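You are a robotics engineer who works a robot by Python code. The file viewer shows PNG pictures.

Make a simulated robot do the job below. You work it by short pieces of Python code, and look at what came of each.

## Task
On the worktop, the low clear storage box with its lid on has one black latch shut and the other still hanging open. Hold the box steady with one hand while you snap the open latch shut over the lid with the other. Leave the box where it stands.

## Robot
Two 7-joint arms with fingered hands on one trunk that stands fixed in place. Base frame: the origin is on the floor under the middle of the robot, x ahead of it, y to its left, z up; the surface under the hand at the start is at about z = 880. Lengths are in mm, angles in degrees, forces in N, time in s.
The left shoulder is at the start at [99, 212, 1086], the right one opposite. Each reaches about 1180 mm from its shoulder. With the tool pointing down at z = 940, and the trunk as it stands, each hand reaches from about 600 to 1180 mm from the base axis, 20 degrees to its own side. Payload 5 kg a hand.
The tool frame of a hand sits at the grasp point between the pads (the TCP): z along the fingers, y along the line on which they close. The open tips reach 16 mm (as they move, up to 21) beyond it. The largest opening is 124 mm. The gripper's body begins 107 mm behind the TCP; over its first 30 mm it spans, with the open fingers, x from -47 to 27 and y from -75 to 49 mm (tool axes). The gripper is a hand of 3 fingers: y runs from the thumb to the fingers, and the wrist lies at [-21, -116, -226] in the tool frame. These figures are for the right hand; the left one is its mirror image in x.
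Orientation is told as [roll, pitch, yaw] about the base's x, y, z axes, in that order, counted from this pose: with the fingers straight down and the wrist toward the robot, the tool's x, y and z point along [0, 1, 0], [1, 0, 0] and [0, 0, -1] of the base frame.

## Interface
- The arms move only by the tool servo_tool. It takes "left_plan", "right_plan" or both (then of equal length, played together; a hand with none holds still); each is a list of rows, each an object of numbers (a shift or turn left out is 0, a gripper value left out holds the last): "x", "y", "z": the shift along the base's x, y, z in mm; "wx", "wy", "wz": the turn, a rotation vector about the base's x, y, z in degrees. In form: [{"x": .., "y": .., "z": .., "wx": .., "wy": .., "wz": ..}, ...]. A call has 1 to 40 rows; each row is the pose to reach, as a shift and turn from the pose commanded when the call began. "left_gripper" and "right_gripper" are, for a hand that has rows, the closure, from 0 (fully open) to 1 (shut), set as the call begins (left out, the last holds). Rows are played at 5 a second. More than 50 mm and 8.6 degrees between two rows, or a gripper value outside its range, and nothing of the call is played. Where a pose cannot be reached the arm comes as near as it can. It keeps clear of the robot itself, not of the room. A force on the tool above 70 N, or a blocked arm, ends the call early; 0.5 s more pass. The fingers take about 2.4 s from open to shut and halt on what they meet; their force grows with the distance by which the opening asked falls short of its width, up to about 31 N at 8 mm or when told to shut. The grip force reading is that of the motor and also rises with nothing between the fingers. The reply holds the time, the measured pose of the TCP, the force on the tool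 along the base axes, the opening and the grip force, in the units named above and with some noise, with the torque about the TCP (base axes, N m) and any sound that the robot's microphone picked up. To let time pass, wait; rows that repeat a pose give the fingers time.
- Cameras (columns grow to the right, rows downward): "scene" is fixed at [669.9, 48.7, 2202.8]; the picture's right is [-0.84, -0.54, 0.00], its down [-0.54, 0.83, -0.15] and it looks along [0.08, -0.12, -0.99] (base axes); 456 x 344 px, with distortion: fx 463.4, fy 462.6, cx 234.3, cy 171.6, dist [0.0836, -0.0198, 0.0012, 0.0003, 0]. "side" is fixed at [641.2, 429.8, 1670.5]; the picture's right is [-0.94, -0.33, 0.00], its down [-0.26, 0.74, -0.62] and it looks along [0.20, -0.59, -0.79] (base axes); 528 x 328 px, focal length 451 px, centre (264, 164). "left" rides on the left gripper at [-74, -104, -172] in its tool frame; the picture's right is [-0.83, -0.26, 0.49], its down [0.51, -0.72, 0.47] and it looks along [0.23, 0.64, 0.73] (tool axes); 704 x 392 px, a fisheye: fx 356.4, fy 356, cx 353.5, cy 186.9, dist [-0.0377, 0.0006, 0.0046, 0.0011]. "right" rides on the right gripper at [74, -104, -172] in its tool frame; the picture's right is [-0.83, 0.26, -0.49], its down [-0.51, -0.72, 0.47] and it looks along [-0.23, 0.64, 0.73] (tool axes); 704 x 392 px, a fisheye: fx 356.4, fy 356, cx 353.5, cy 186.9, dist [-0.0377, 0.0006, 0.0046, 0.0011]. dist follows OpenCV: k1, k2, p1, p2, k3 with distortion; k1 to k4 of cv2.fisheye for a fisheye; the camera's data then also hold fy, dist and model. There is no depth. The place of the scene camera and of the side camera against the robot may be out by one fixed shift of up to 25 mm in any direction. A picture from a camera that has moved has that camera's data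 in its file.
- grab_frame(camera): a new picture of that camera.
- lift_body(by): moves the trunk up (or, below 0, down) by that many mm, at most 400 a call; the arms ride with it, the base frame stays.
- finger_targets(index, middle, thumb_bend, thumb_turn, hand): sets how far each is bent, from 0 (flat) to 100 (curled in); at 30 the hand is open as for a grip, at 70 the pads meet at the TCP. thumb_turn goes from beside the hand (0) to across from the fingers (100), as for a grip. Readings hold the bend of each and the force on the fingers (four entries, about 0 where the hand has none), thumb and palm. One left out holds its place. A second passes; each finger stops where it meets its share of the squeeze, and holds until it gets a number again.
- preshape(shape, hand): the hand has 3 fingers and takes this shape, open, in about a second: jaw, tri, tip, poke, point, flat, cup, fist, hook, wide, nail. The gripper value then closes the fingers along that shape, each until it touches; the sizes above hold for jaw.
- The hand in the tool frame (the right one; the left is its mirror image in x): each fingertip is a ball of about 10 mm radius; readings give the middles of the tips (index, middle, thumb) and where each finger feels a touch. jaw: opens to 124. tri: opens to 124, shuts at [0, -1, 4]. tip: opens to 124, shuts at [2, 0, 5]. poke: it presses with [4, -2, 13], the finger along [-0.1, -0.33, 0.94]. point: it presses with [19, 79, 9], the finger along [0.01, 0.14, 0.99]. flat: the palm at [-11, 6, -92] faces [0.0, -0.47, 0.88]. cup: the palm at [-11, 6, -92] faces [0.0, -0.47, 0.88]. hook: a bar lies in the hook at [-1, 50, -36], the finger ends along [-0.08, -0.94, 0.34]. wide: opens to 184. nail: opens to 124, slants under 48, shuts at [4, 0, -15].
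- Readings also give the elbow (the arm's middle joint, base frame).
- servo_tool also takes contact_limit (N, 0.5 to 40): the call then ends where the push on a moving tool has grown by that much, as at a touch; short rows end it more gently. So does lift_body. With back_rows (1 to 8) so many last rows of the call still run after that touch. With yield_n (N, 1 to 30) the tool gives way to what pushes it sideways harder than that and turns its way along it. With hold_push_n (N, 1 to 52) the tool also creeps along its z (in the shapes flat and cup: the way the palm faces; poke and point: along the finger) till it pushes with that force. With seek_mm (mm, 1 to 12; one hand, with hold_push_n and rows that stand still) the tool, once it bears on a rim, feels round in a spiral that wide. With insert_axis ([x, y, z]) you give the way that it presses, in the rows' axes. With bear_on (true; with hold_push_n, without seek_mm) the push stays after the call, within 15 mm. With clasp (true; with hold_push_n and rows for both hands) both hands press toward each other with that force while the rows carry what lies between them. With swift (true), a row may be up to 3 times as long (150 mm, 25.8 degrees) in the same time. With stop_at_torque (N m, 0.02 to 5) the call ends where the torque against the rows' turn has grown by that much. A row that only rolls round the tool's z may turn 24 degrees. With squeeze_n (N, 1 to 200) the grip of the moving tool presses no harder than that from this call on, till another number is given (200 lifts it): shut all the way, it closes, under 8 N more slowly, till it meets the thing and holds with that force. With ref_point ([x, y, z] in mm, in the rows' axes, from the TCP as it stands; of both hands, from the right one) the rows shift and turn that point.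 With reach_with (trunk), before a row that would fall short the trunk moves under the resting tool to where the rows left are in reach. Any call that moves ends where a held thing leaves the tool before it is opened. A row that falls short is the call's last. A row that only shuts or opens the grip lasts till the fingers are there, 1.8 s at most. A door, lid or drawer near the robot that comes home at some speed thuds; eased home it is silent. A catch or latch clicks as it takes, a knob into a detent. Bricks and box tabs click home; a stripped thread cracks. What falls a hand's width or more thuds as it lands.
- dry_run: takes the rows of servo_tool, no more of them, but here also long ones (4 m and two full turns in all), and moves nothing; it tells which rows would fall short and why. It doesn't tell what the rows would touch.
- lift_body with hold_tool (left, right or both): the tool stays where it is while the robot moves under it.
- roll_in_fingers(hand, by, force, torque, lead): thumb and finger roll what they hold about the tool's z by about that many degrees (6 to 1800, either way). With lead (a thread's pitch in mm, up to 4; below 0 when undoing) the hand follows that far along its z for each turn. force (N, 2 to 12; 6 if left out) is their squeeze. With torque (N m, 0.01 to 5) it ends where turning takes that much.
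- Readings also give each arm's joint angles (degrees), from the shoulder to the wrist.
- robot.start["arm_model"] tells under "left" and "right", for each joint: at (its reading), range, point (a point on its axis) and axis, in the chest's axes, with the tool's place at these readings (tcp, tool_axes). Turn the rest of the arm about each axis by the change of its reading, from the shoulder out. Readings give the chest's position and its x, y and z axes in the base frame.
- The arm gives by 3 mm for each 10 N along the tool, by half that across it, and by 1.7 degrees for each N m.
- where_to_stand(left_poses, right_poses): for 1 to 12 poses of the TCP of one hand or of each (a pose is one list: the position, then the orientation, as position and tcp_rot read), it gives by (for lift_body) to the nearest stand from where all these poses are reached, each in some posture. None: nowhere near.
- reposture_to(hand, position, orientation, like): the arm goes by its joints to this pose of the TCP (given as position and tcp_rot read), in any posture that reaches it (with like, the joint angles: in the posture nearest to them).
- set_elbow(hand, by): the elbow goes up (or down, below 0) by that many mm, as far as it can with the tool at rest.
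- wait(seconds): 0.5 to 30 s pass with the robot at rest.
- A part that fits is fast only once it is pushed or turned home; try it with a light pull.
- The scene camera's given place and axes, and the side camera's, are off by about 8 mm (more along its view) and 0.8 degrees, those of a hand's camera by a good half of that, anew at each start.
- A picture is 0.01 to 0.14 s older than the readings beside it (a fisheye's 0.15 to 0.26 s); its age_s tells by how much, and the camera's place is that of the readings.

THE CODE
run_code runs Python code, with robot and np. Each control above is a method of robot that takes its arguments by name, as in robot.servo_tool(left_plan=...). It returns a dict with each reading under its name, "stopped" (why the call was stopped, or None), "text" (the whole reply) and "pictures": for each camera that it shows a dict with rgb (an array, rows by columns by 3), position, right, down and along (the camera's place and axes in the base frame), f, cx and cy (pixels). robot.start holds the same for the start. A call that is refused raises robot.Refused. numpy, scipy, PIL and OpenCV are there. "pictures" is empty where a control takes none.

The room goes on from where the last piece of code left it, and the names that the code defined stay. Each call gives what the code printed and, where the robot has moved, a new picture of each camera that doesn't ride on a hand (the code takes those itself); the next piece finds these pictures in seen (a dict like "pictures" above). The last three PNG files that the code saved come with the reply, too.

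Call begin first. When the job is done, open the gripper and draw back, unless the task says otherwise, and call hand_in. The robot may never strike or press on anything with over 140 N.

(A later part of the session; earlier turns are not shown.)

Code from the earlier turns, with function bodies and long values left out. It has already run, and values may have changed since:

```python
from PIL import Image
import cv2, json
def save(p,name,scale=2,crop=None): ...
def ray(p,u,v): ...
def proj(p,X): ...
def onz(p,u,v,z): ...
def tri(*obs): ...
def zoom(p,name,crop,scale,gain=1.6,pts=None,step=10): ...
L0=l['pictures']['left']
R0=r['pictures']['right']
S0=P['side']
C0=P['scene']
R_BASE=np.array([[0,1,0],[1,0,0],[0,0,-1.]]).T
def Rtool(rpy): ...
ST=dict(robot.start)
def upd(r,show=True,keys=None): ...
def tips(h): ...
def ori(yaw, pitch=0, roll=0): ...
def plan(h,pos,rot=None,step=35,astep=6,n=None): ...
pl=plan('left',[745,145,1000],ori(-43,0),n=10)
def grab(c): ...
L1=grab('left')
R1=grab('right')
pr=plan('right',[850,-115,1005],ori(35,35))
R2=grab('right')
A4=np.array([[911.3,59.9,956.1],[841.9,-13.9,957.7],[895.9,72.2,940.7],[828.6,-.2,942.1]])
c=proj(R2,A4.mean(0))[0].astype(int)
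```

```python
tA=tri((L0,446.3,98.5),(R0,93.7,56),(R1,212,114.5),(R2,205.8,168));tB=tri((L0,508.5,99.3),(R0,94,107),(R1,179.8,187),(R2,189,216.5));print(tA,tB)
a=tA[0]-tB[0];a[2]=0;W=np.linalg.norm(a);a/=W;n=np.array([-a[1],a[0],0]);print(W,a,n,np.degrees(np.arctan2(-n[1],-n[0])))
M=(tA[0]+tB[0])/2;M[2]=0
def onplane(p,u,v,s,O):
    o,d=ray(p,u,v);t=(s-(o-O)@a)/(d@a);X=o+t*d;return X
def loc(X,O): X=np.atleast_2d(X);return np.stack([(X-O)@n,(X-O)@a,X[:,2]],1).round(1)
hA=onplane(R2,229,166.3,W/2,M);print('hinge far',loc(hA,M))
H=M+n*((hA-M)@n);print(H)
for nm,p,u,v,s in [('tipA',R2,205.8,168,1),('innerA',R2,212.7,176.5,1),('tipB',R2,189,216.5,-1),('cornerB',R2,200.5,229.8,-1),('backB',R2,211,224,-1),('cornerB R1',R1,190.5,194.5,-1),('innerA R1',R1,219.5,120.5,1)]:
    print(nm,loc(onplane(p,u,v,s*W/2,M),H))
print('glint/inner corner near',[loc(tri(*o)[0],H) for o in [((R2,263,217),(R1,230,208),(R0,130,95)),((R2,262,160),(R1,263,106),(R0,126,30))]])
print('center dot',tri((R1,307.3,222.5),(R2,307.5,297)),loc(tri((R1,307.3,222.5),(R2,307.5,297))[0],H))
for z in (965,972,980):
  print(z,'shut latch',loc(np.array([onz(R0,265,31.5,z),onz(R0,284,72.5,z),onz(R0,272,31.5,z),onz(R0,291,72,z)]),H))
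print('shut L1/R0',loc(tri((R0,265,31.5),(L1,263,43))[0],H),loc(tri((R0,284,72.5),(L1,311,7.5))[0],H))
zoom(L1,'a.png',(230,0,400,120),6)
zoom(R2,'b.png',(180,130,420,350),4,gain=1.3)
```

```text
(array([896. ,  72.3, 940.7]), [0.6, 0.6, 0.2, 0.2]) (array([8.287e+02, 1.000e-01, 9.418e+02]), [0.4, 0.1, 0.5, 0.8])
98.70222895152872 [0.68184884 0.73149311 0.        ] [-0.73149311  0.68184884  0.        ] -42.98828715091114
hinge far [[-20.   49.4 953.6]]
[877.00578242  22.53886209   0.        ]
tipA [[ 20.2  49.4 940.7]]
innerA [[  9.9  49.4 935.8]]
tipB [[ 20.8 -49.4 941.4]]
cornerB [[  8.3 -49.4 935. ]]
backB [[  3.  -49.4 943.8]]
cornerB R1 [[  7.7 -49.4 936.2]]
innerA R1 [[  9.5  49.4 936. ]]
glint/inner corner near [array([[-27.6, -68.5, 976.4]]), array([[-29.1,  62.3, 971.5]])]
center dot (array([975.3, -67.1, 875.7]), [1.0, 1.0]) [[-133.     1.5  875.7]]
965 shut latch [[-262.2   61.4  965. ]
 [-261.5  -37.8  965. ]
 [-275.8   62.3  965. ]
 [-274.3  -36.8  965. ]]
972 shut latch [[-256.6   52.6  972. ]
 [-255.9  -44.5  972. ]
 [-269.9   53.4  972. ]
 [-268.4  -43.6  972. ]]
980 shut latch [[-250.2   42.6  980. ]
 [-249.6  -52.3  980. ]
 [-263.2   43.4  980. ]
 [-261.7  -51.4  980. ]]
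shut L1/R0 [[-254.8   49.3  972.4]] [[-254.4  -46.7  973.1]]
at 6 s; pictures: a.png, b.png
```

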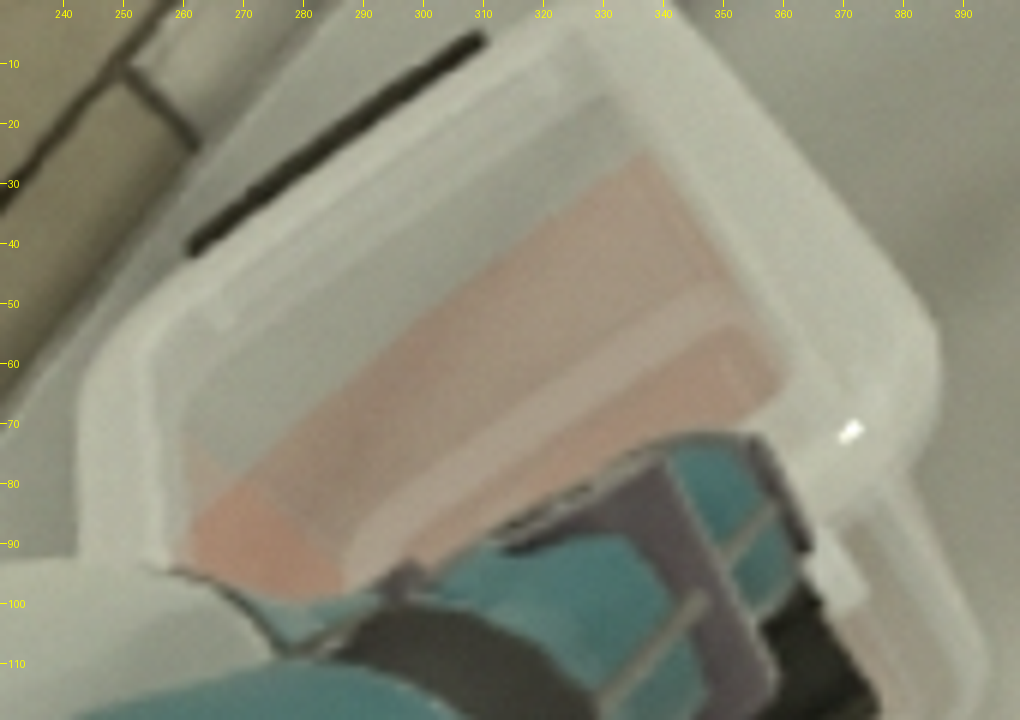

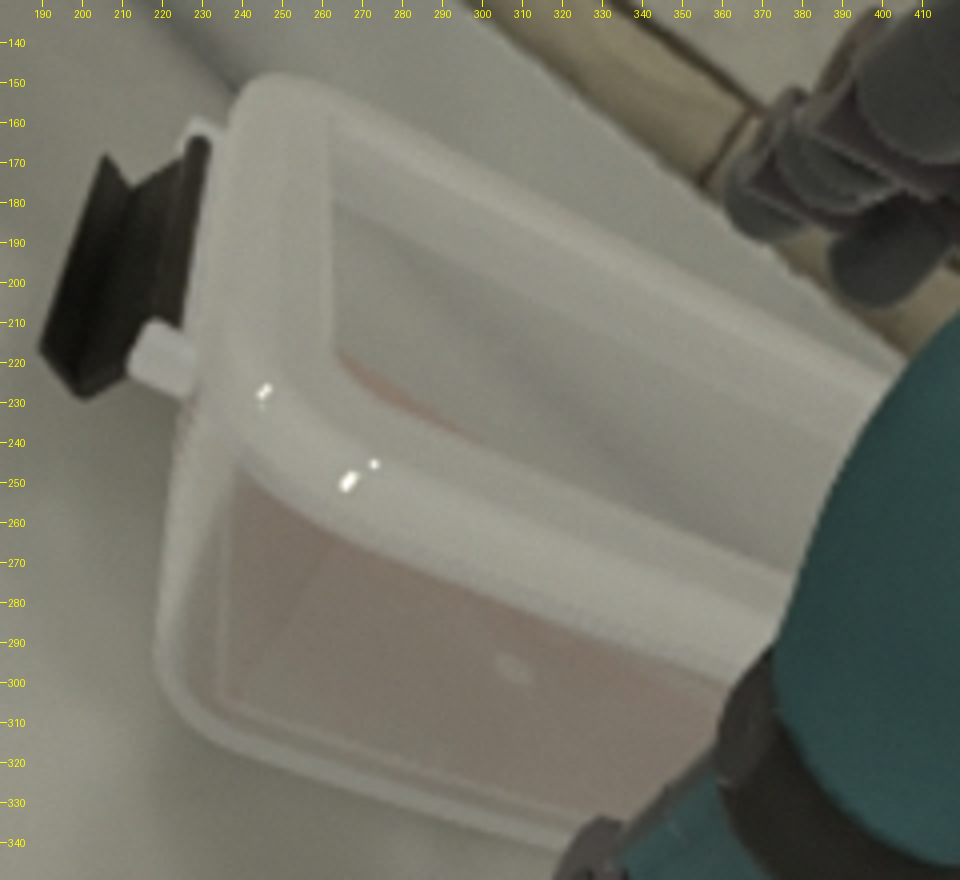

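```python
print('edge',onz(C0,300,217,880),onz(S0,385,240,880),onz(S0,420,60,880),'bowl',onz(S0,378,45,880),'flat lid',onz(C0,183,252,890),onz(C0,233,280,890))
r=upd(robot.lift_body(by=100,hold_tool='both'),keys=['_position','tcp_rot','ft_force','joint','elbow','travel'])
print(r['chest position'],r['chest axes'])
def W3(nn,aa,z): return H+n*nn+a*aa+np.array([0,0,z])
def tcp_for(h,tip_local,target,rot):
    return np.array(target)-rot.as_matrix()@R_BASE@np.array(tip_local)
rotR=ori(37,30);fR=np.array([-3,71.4,4.8])
pR=tcp_for('right',fR,W3(-120,5,1010),rotR);print(pR)
print(robot.dry_run(right_plan=plan('right',pR,rotR))['text'])
print(robot.dry_run(right_plan=plan('right',pR-[0,0,40],rotR))['text'])
rotL=ori(-43,10);fL=np.array([15,129,-21.1])
pL=tcp_for('left',fL,W3(45,0,912),rotL);print(pL)
print(robot.dry_run(left_plan=plan('left',pL,rotL))['text'])
```

```text
edge [ 548.68597553 -107.38113271  880.        ] [557.57361293 -57.16361591 880.        ] [ 561.54375274 -640.87183161  880.        ] bowl [ 681.79708156 -668.94320572  880.        ] flat lid [772.66608185 152.69368336 890.        ] [614.62686178 141.22269205 890.        ]
stopped: None t 8.4
   left_position [743.8, 147.0, 998.8]
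   left_tcp_rot [-0.1, 0.0, -43.0]
   left_ft_force [0.1, -0.6, 0.0]
   left_joint angles [98.8, 49.0, -54.9, 108.9, 74.6, -74.7, 10.4]
   left_elbow [400.4, 554.7, 1069.7]
   right_position [850.5, -113.4, 1003.0]
   right_tcp_rot [-0.2, -35.2, 34.7]
   right_ft_force [0.0, 0.6, 0.2]
   right_joint angles [81.2, 46.1, -43.6, 107.8, -129.6, 40.6, -163.2]
   right_elbow [366.7, -539.7, 974.9]
   trunk travel left (down, up) [-375.0, 188.0]
[65.4, -0.4, 1191.0] [[0.8547, 0.0, -0.5191], [0.0, 1.0, 0.0], [0.5191, 0.0, 0.8547]]
[915.0890301  -91.88674115 978.45692194]
every row is in reach
right fingertips at the last pose, as now bent (base frame): [[961.0, -48.0, 1011.0], [977.0, -67.0, 1011.0], [867.0, -131.0, 942.0]]
every row is in reach
right fingertips at the last pose, as now bent (base frame): [[961.0, -48.0, 971.0], [977.0, -67.0, 971.0], [867.0, -131.0, 902.0]]
[743.62695945 126.39413638 868.81994149]
every row is in reach
left fingertips at the last pose, as now bent (base frame): [[813.0, 40.0, 915.0], [846.0, 51.0, 915.0], [751.0, 48.0, 939.0]]
at 8 s; pictures: scene, side
```

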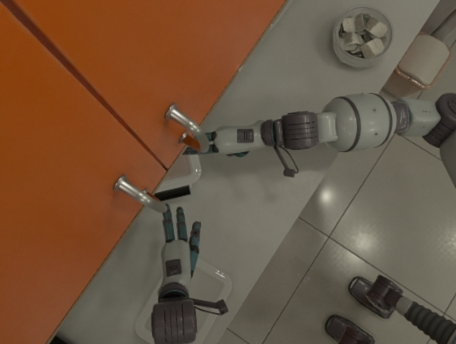

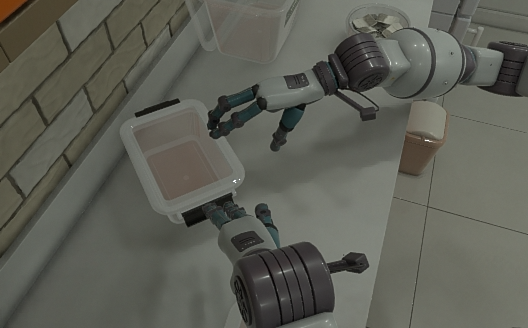

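```python
r=upd(robot.servo_tool(right_plan=plan('right',pR,rotR,step=15),contact_limit=5),keys=['right_position','right_tcp','right_ft','right_joint','right_elbow'])
robot.wait(seconds=0.5)
print(loc(tips('right'),H))
R3=grab('right');L3=grab('left')
zoom(R3,'a.png',(0,0,704,392),1.6,step=50,gain=1.4,pts=A4);zoom(L3,'b.png',(200,0,600,200),2.5,step=50,gain=1.4)
```

```text
stopped: None t 11.8
   right_position [916.0, -93.6, 979.8]
   right_tcp_rot [0.1, -30.2, 37.0]
   right_ft_force [-0.2, 0.1, 0.1]
   right_joint angles [95.0, 43.1, -59.6, 94.2, -119.4, 35.9, -168.3]
   right_elbow [424.4, -515.6, 1032.0]
[[-109.3    5.8 1012. ]
 [-134.2    2.7 1011.1]
 [ -97.  -118.4  941. ]]
at 12 s; pictures: scene, side, a.png, b.png
```

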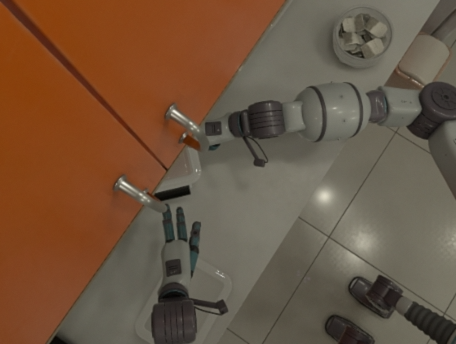

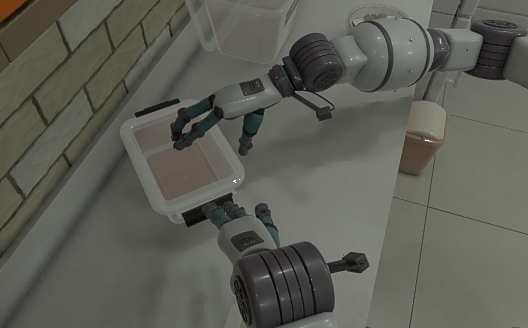

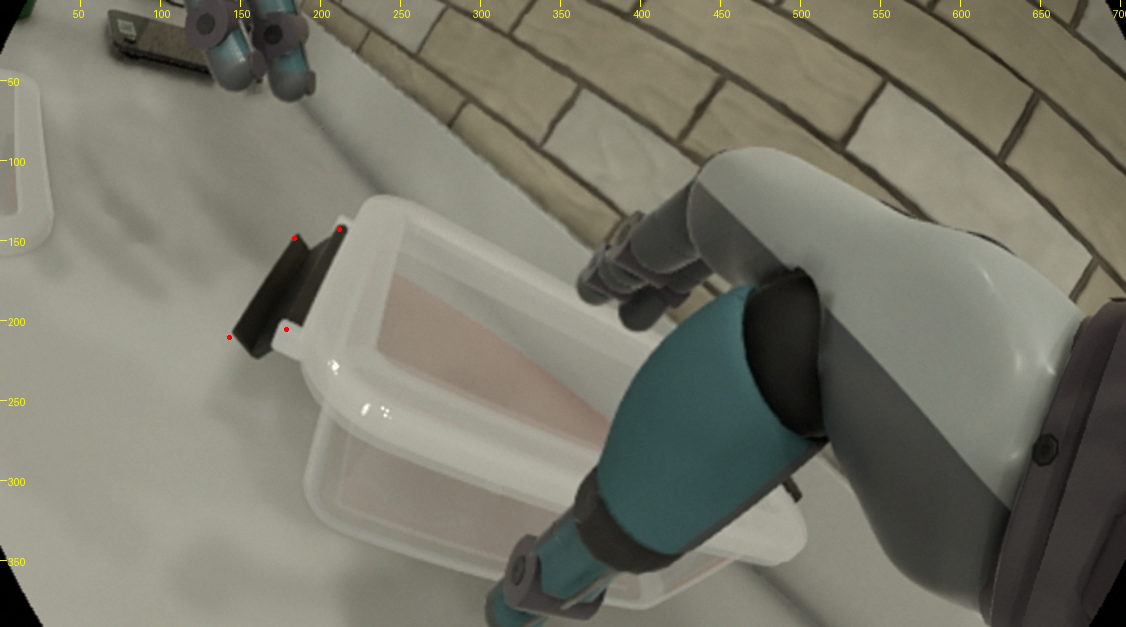

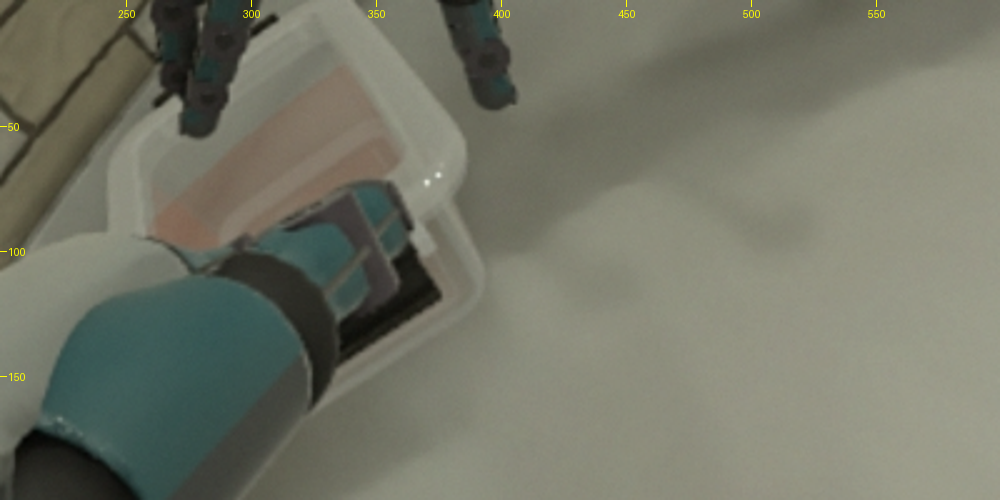

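```python
r=upd(robot.servo_tool(right_plan=[{'z':-3.0*(i+1)} for i in range(15)],contact_limit=4),keys=['right_position','right_tcp','right_ft','right_finger','right_bend','touch'])
print(loc(tips('right'),H))
r=upd(robot.wait(seconds=0.6),keys=['right_position','right_ft','right_finger','right_bend','touch','mean'])
print(r['text'])
```

```text
stopped: stopped in row 12 (right hand): the force on the tool changed by as much as was asked; the commanded pose now lies on the row's line, as far along as the tool got t 15.2
   right_position [917.2, -93.1, 951.7]
   right_tcp_rot [-0.2, -30.5, 37.2]
   right_ft_force [1.0, 0.1, 2.3]
   right_finger_force 0.1
   right_bend [30.0, 30.0, 30.0, 97.0]
   right_finger forces [1.3, 1.4, 0.0, 0.0, 0.1, 0.0]
   right_fingertips [[9.6, 71.0, 4.1], [-14.7, 71.9, 6.0], [0.1, -72.2, 2.9]]
   right_touch [[8.4, 66.3, 10.9], [-15.5, 68.5, 12.0], None]
[[-109.6    6.8  984.2]
 [-133.8    4.3  983.1]
 [ -97.8 -117.   912.6]]
stopped: None t 15.8
   left_mean force [-0.16, -0.09, 0.0]
   right_position [917.4, -93.1, 951.6]
   right_ft_force [-0.5, -0.2, 2.5]
   right_mean force [0.53, 0.57, 2.79]
   right_finger_force 0.0
   right_bend [30.0, 30.0, 30.0, 97.0]
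   right_finger forces [0.7, 1.9, 0.0, 0.0, 0.1, 0.0]
   right_fingertips [[9.6, 71.0, 4.1], [-14.7, 71.9, 6.0], [0.1, -72.2, 2.9]]
   right_touch [[9.4, 66.8, 11.4], [-14.5, 68.2, 11.6], None]
clock: 15.8
left_position: [743.4, 147.3, 1001.0]
left_tcp_rot: [0.0, 0.0, -43.0]
left_ft_force: [0.1, -0.6, -0.3]
left_mean force: [-0.16, -0.09, 0.0]
left_wrist_torque: [0.01, -0.02, -0.02]
left_width: 0.0
left_finger_force: 0.1
left_shape: flat
left_bend: [1.0, 0.0, 70.0, 0.0]
left_finger forces: [0.0, 0.0, 0.1, 0.0, 0.0, 0.1]
left_fingertips: [[-16.0, 114.4, -26.3], [14.8, 131.2, -22.1], [-51.7, 69.6, -57.8]]
left_joint angles: [98.6, 49.0, -55.0, 108.9, 74.5, -74.6, 10.4]
left_elbow: [399.5, 553.1, 1072.6]
right_position: [917.4, -93.1, 951.6]
right_tcp_rot: [-0.1, -30.4, 37.0]
right_ft_force: [-0.5, -0.2, 2.5]
right_mean force: [0.53, 0.57, 2.79]
right_wrist_torque: [0.07, -0.12, 0.01]
right_width: 124.3
right_finger_force: 0.0
right_shape: jaw
right_bend: [30.0, 30.0, 30.0, 97.0]
right_finger forces: [0.7, 1.9, 0.0, 0.0, 0.1, 0.0]
right_fingertips: [[9.6, 71.0, 4.1], [-14.7, 71.9, 6.0], [0.1, -72.2, 2.9]]
right_touch: [[9.4, 66.8, 11.4], [-14.5, 68.2, 11.6], -]
right_joint angles: [96.0, 44.2, -65.1, 93.5, -120.6, 30.9, -165.9]
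right_elbow: [417.6, -521.1, 1038.3]
trunk travel left (down, up): [-376.0, 187.0]
chest position: [64.6, 0.6, 1192.0]
chest axes: [[0.8559, 0.0, -0.5171], [0.0, 1.0, -0.0001], [0.5171, 0.0001, 0.8559]]
at 16 s; pictures: scene, side
```

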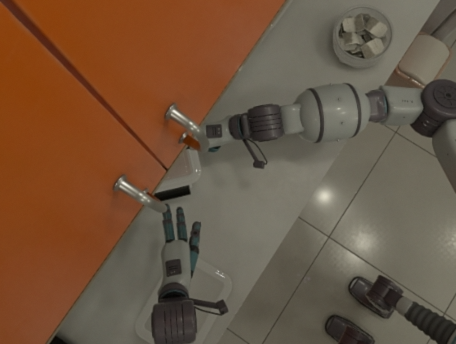

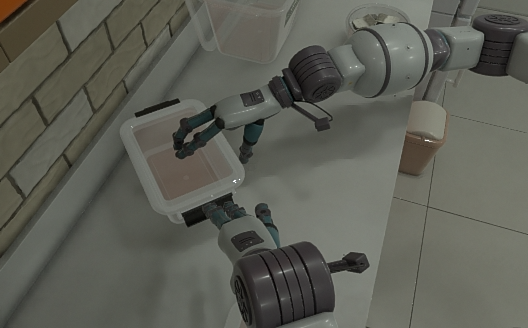

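```python
for i in range(7):
    r=upd(robot.servo_tool(right_plan=[{'z':-1.0},{'z':-2.0},{'z':-2.0},{'z':-2.0}]),False)
    print(r['stopped'],r['right_position'],r['right_tcp_rot'],r.get('right_mean force'),r['right_ft_force'],r['right_finger forces'],r['right_bend'],loc(tips('right'),H).tolist())
    if r['right_ft_force'][2]>17: break
R4=grab('right');zoom(R4,'a.png',(0,0,704,392),1.6,step=50,gain=1.4,pts=A4)
```

```text
None [916.4, -94.2, 951.4] [-0.2, -30.6, 37.1] [0.15, 0.36, 3.56] [-0.1, 0.0, 4.4] [1.4, 2.7, 0.1, 0.0, 0.0, 0.0] [30.0, 30.0, 30.0, 97.0] [[-110.9, 6.1, 984.7], [-134.7, 2.0, 984.4], [-97.9, -118.3, 912.2]]
None [917.2, -92.6, 951.4] [-0.1, -31.1, 37.1] [1.1, 1.04, 7.06] [1.6, 2.0, 7.7] [4.3, 3.4, 0.0, 0.0, 0.0, 0.0] [32.0, 30.0, 30.0, 97.0] [[-110.5, 5.0, 983.6], [-134.4, 3.4, 984.0], [-97.4, -116.2, 911.6]]
None [915.2, -93.9, 951.8] [0.1, -31.4, 36.9] [3.6, 2.49, 10.79] [2.9, 2.9, 10.8] [8.6, 1.6, 0.0, 0.0, 0.0, 0.1] [33.0, 31.0, 30.0, 97.0] [[-109.7, 1.4, 982.6], [-134.1, -0.6, 983.8], [-96.7, -118.3, 911.7]]
None [917.0, -93.0, 951.3] [0.0, -31.8, 36.8] [1.92, 0.9, 12.26] [1.3, 0.6, 12.0] [11.2, 1.1, 0.0, 0.0, 0.0, 0.0] [33.0, 30.0, 30.0, 97.0] [[-111.2, 3.4, 982.9], [-134.3, 1.7, 984.6], [-97.3, -116.1, 910.8]]
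None [916.2, -93.6, 949.9] [0.0, -31.8, 36.9] [2.6, 1.25, 14.04] [2.0, 0.7, 14.1] [12.6, 1.5, 0.0, 0.1, 0.0, 0.1] [33.0, 30.0, 30.0, 97.0] [[-110.9, 2.4, 981.5], [-133.4, 2.0, 984.0], [-97.3, -117.1, 909.4]]
None [917.1, -92.3, 949.7] [0.1, -32.1, 36.9] [1.1, 0.42, 15.4] [1.2, 0.6, 14.9] [14.0, 1.6, 0.1, 0.0, 0.0, 0.1] [32.0, 30.0, 30.0, 97.0] [[-110.0, 4.4, 983.3], [-134.9, 2.8, 983.7], [-97.1, -115.3, 908.9]]
None [916.0, -93.9, 949.2] [0.1, -32.4, 37.0] [1.03, -0.03, 17.83] [1.0, -0.7, 18.2] [14.7, 3.2, 0.0, 0.0, 0.1, 0.1] [32.0, 30.0, 30.0, 97.0] [[-109.6, 3.6, 983.8], [-134.7, 1.1, 983.8], [-97.5, -117.1, 908.1]]
at 24 s; pictures: scene, side, a.png
```

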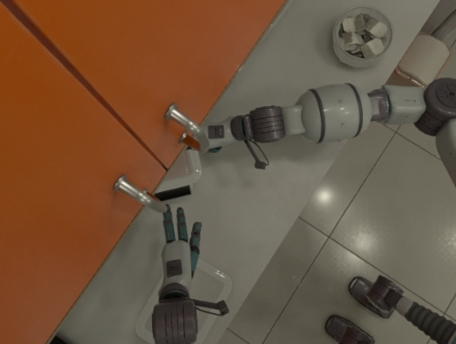

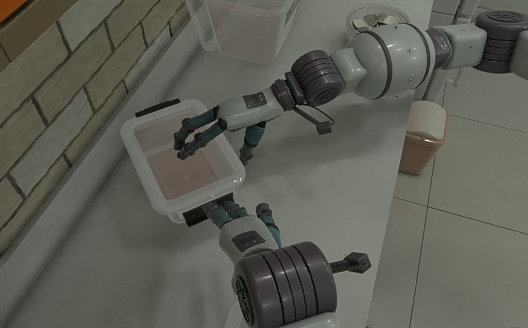

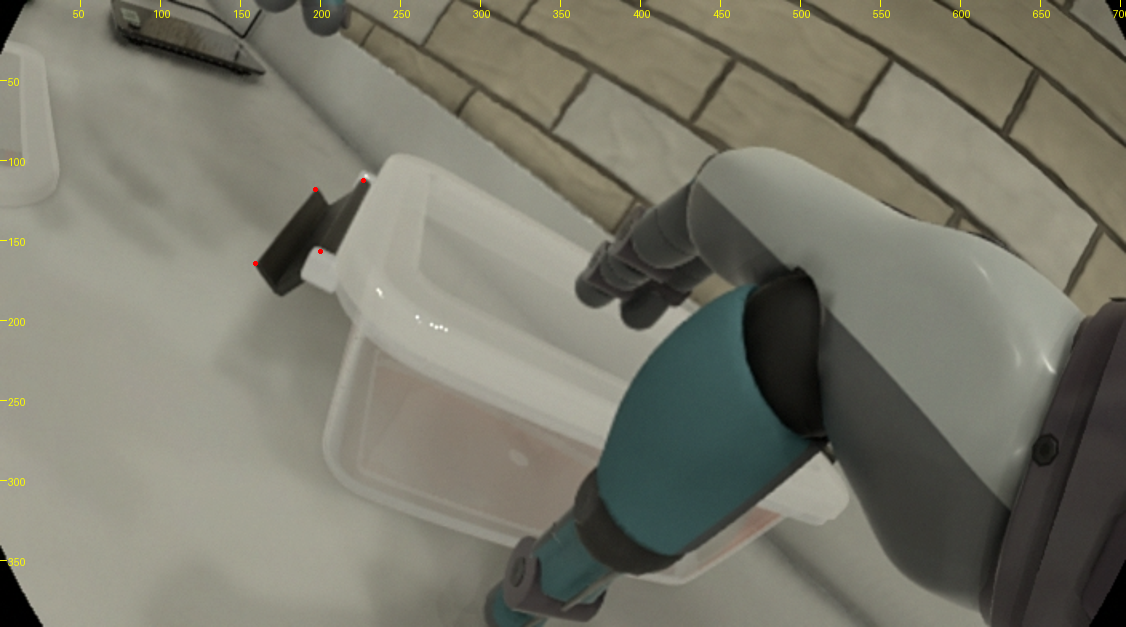

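```python
for b in [38,43,46,48,50,52,54,56,58]:
    r=upd(robot.finger_targets(thumb_bend=b,hand='right'),False)
    print(b,r['stopped'],r['right_ft_force'],r['right_finger forces'],r['right_bend'],loc(tips('right'),H)[2].tolist(),r.get('right_touch'))
    if r['right_finger forces'][4]>0.6 or r['right_finger forces'][2]>0.6 or r['right_ft_force'][2]<10: break
R5=grab('right');zoom(R5,'a.png',(0,0,704,392),1.6,step=50,gain=1.4,pts=A4)
L5=grab('left');zoom(L5,'b.png',(200,0,600,200),2.5,step=50,gain=1.4)
```

```text
38 None [3.3, 1.4, 20.3] [19.2, 1.0, 0.0, 0.0, 0.0, 0.1] [32.0, 30.0, 39.0, 97.0] [-96.2, -106.1, 913.9] [[8.8, 62.9, 10.9], [-15.6, 66.3, 12.6], None]
43 None [1.9, 0.5, 19.8] [19.1, 0.9, 0.0, 0.0, 0.0, 0.0] [32.0, 30.0, 43.0, 97.0] [-96.2, -98.2, 918.0] [[8.0, 63.0, 10.7], [-16.1, 65.7, 12.5], None]
46 None [2.3, 1.0, 20.5] [19.2, 1.0, 0.1, 0.0, 0.0, 0.1] [32.0, 30.0, 46.0, 97.0] [-97.3, -95.7, 920.5] [[8.2, 62.6, 10.7], [-16.1, 66.6, 12.3], None]
48 None [3.1, 1.0, 20.4] [19.2, 1.0, 0.0, 0.0, 0.0, 0.0] [32.0, 31.0, 47.0, 97.0] [-96.1, -92.4, 922.4] [[7.4, 63.1, 11.2], [-16.0, 65.5, 12.3], None]
50 None [1.3, 1.0, 20.1] [19.4, 1.1, 0.1, 0.0, 0.0, 0.1] [32.0, 31.0, 48.0, 98.0] [-96.5, -90.4, 923.3] [[8.3, 62.6, 10.6], [-16.0, 65.9, 11.9], None]
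52 None [3.2, 1.0, 19.7] [19.2, 1.0, 0.1, 0.0, 0.1, 0.1] [32.0, 31.0, 49.0, 97.0] [-97.5, -88.1, 925.8] [[7.4, 62.5, 10.6], [-15.5, 66.1, 12.7], None]
54 None [1.9, 1.1, 20.1] [19.2, 1.0, 0.1, 0.1, 0.0, 0.1] [32.0, 31.0, 49.0, 98.0] [-96.4, -85.3, 926.9] [[7.6, 63.1, 11.5], [-14.9, 66.3, 12.0], None]
56 None [1.3, 0.6, 18.8] [20.4, 1.4, 0.1, 0.0, 3.1, 0.1] [32.0, 31.0, 55.0, 98.0] [-98.5, -82.0, 930.0] [[7.9, 63.2, 11.4], [-16.4, 66.1, 11.1], [7.5, -24.5, 7.6]]
at 31 s; pictures: scene, side, a.png, b.png
```

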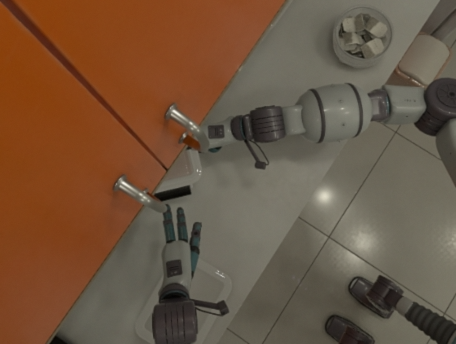

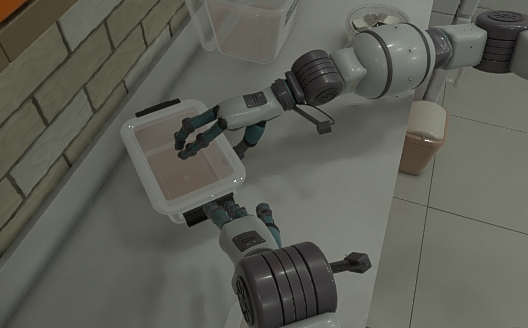

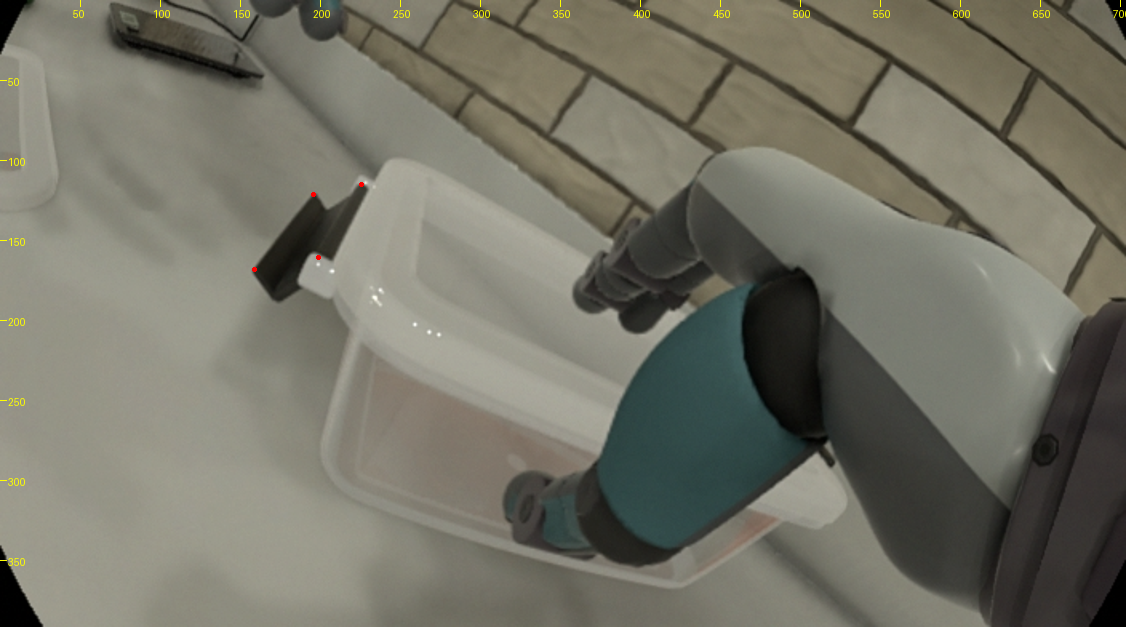

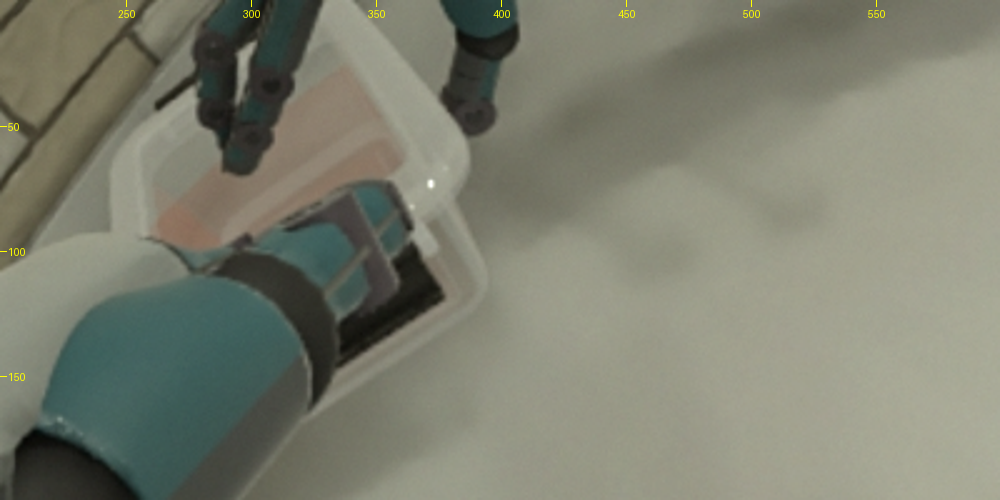

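```python
fL=np.array([14.8,131,-22.0])
def Lgo(nn,z,aa=8,step=5,rot=None,**kw):
    rot=rot or rotL
    return robot.servo_tool(left_plan=plan('left',tcp_for('left',fL,W3(nn,aa,z),rot),rot,step=step),**kw)
def rep(r):
    upd(r,False)
    f=np.array(r.get('left_mean force',r['left_ft_force']));g=np.array(r['right_ft_force'])
    print(r['stopped'],'| L tips',loc(tips('left'),H)[:2].tolist(),'F(n,a,z)',np.round([f@n,f@a,f[2]],1),r['left_finger forces'],r['left_bend'],'| R F',np.round([g@n,g@a,g[2]],1),r['right_finger forces'],[ (k,v) for k,v in r.items() if 'sound' in k or 'hear' in k])
def look(name='a.png'):
    p=grab('right');zoom(p,name,(110,50,300,240),5,gain=1.4,pts=tips('left')[:2]);return p
rep(Lgo(60,990,step=15))
print(ST['left_elbow'])
rep(Lgo(50,940,step=8,contact_limit=4))
print(ST['left_elbow'],ST['left_joint angles'])
upd(robot.wait(seconds=0.5),False)
R6=look()
```

```text
None | L tips [[75.6, -22.1, 988.9], [58.4, 8.7, 987.6]] F(n,a,z) [-0.3  0.1 -0.1] [0.0, 0.0, 0.1, 0.1, 0.0, 0.0] [1.0, 0.0, 70.0, 0.0] | R F [-1.   0.5 19.1] [20.1, 1.4, 0.1, 0.1, 3.3, 0.0] []
[354.6, 575.9, 1033.2]
None | L tips [[66.8, -22.0, 942.1], [49.6, 8.8, 940.8]] F(n,a,z) [-0.2  0.8 -0.7] [0.1, 0.0, 0.0, 0.0, 0.0, 0.1] [1.0, 0.0, 70.0, 0.0] | R F [-0.1  1.2 20. ] [20.0, 1.3, 0.1, 0.0, 3.2, 0.0] []
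[348.7, 575.1, 1012.9] [85.5, 52.5, -55.4, 112.0, 64.9, -55.7, 9.8]
at 36 s; pictures: scene, side, a.png
```

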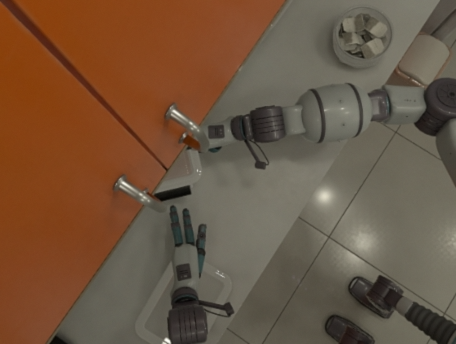

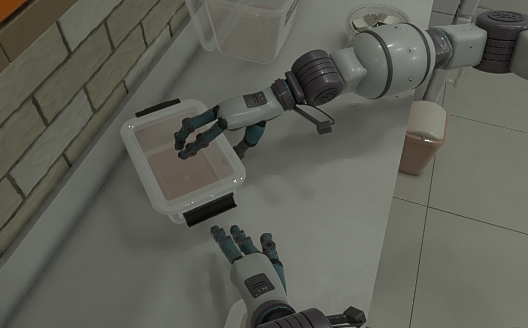

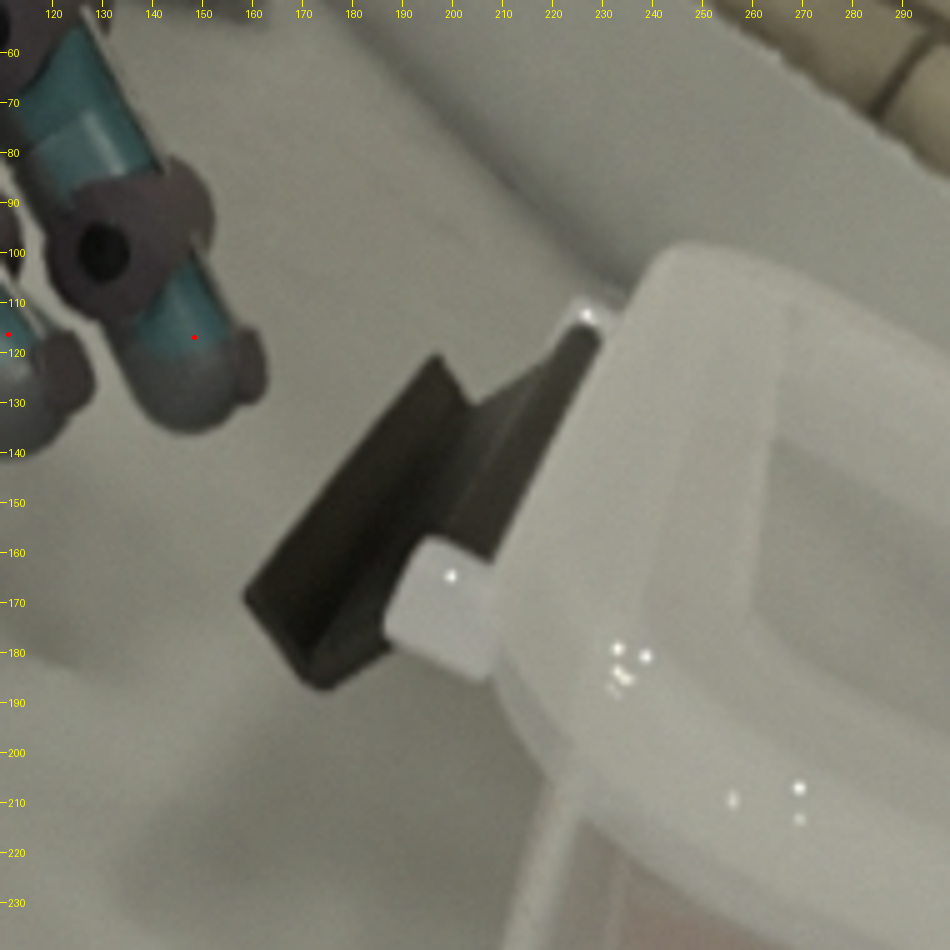

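```python
from PIL import ImageDraw
def rect(p,name,aa=8,nr=(-40,80),zr=(890,1000),s=8,pts=None,gain=1.7):
    ns=np.arange(nr[1],nr[0],-1/s);zs=np.arange(zr[1],zr[0],-1/s)
    N,Z=np.meshgrid(ns,zs)
    X=H+N.reshape(-1,1)*n+aa*a+Z.reshape(-1,1)*np.array([0,0,1.])
    uv=proj(p,X).reshape(N.shape+(2,)).astype(np.float32)
    im=cv2.remap(np.asarray(p['rgb']).astype(np.uint8),uv[...,0],uv[...,1],cv2.INTER_CUBIC)
    im=Image.fromarray(np.clip(im*gain,0,255).astype(np.uint8));d=ImageDraw.Draw(im)
    for v in range(nr[0],nr[1],10):
        x=(nr[1]-v)*s;d.line([x,0,x,8],fill=(255,255,0));d.text((x-6,10),str(v),fill=(255,255,0))
    for v in range(zr[0],zr[1],10):
        y=(zr[1]-v)*s;d.line([0,y,8,y],fill=(255,255,0));d.text((10,y-5),str(v),fill=(255,255,0))
    def pp(q): return ((nr[1]-q[0])*s,(zr[1]-q[1])*s)
    d.line([pp(q) for q in [(0,953.6),(8.5,935),(20.5,941)]],fill=(0,255,0))
    if pts is not None:
        x,y=pp((pts[0],pts[2]));d.ellipse([x-2,y-2,x+2,y+2],fill=(255,0,0));d.ellipse([x-10*s,y-10*s,x+10*s,y+10*s],outline=(255,0,0))
    im.save(name)
def look(name='a.png'):
    p=grab('right');t=loc(tips('left'),H)[1];rect(p,name,aa=t[1],pts=t);return p
rep(Lgo(40,915,step=5,contact_limit=4))
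upd(robot.wait(seconds=0.5),False)
R7=look()
```

```text
None | L tips [[57.5, -23.6, 916.0], [40.1, 7.2, 915.0]] F(n,a,z) [-0.2  0.5 -0.8] [0.1, 0.0, 0.1, 0.1, 0.0, 0.1] [1.0, 0.0, 70.0, 0.0] | R F [-0.2  1.4 20.2] [20.0, 1.3, 0.0, 0.1, 3.1, 0.1] []
at 38 s; pictures: scene, side, a.png
```

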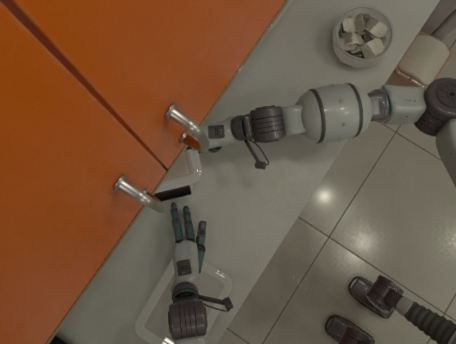

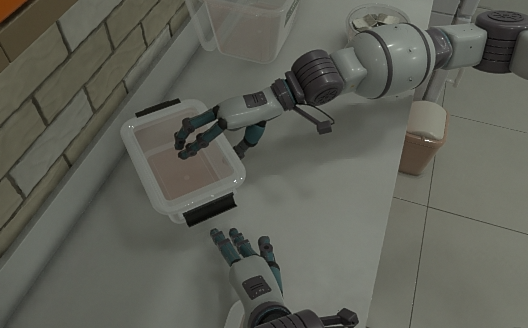

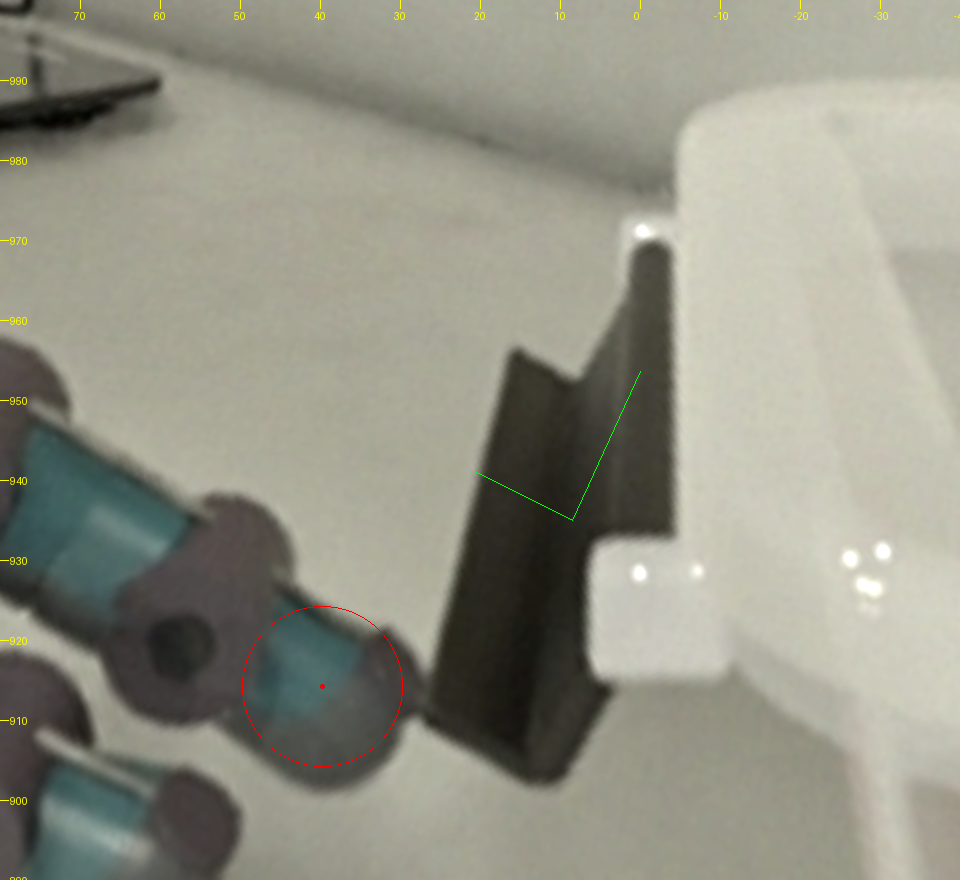

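```python
rotL=ori(-43,15)
rep(Lgo(30,914,step=3,contact_limit=3))
rep(Lgo(5,914,step=3,contact_limit=3))
upd(robot.wait(seconds=0.5),False)
R8=look()
L8=grab('left');zoom(L8,'b.png',(0,0,704,392),1.5,step=50,gain=1.4)
```

```text
None | L tips [[46.6, -22.1, 914.1], [29.1, 8.6, 914.2]] F(n,a,z) [ 1.   0.3 -0.6] [0.1, 0.0, 0.1, 0.0, 0.1, 0.0] [1.0, 0.0, 70.0, 0.0] | R F [-1.7  1.1 20.4] [20.0, 1.2, 0.0, 0.1, 3.3, 0.1] []
None | L tips [[22.1, -21.8, 913.8], [4.9, 9.1, 914.1]] F(n,a,z) [-0.1  0.6  0. ] [0.0, 0.0, 0.0, 0.1, 0.0, 0.0] [1.0, 0.0, 70.0, 0.0] | R F [-1.  -0.5 20.3] [19.0, 1.1, 0.0, 0.1, 3.7, 0.0] []
at 42 s; pictures: scene, side, a.png, b.png
```

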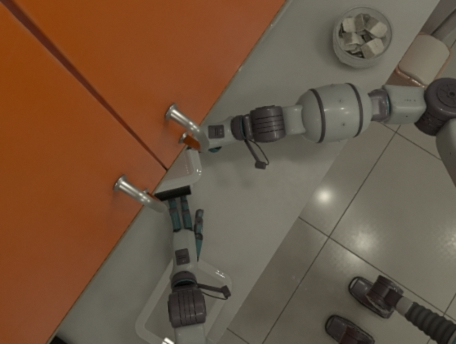

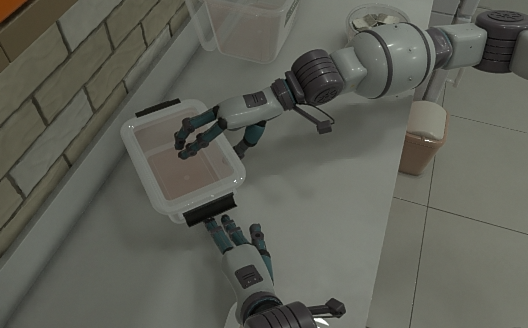

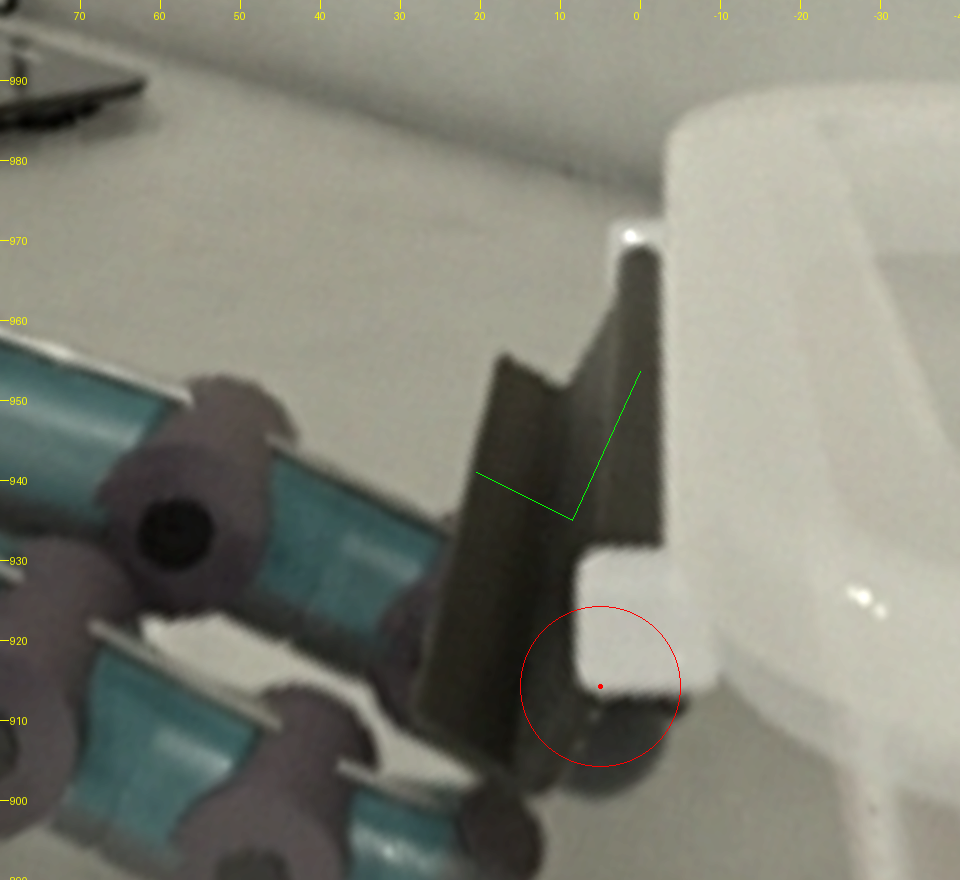

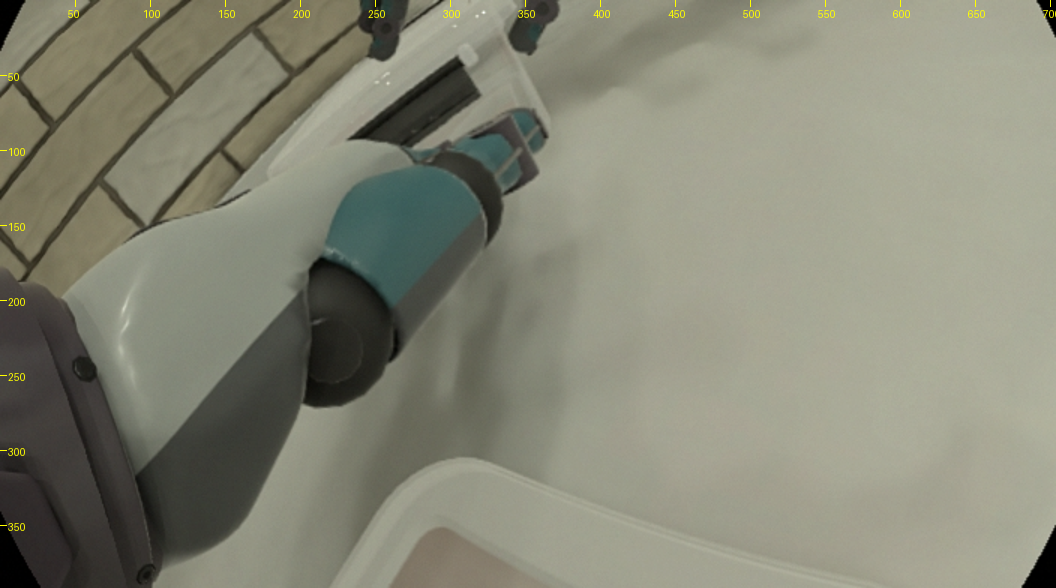

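```python
def Lpath(pts,aa=8,step=2.5,**kw):
    t=loc(tips('left'),H)[1]
    cur=np.array([t[0],t[2]]);start=cur.copy();rows=[]
    for q in pts:
        q=np.array(q,float);k=int(np.ceil(np.linalg.norm(q-cur)/step))
        for i in range(k):
            d=cur+(q-cur)*(i+1)/k-start
            v=n*d[0]+np.array([0,0,d[1]]);rows.append(dict(x=float(v[0]),y=float(v[1]),z=float(v[2])))
        cur=q
    return robot.servo_tool(left_plan=rows,**kw)
rep(Lpath([(5,923),(11,930),(15,937)],contact_limit=5))
upd(robot.wait(seconds=0.5),False);print(ST.get('left_touch'))
R9=look('a.png')
```

```text
stopped in row 12 (left hand): the force on the tool changed by as much as was asked; the commanded pose now lies on the row's line, as far along as the tool got | L tips [[30.9, -23.3, 931.9], [13.4, 8.3, 936.7]] F(n,a,z) [ 0.1 -0.6  0.6] [0.1, 0.0, 0.0, 0.1, 0.0, 0.0] [1.0, 0.0, 70.0, 0.0] | R F [1.2 1.7 7.1] [10.7, 0.0, 0.1, 0.0, 4.8, 0.0] []
None
at 46 s; pictures: scene, side, a.png
```

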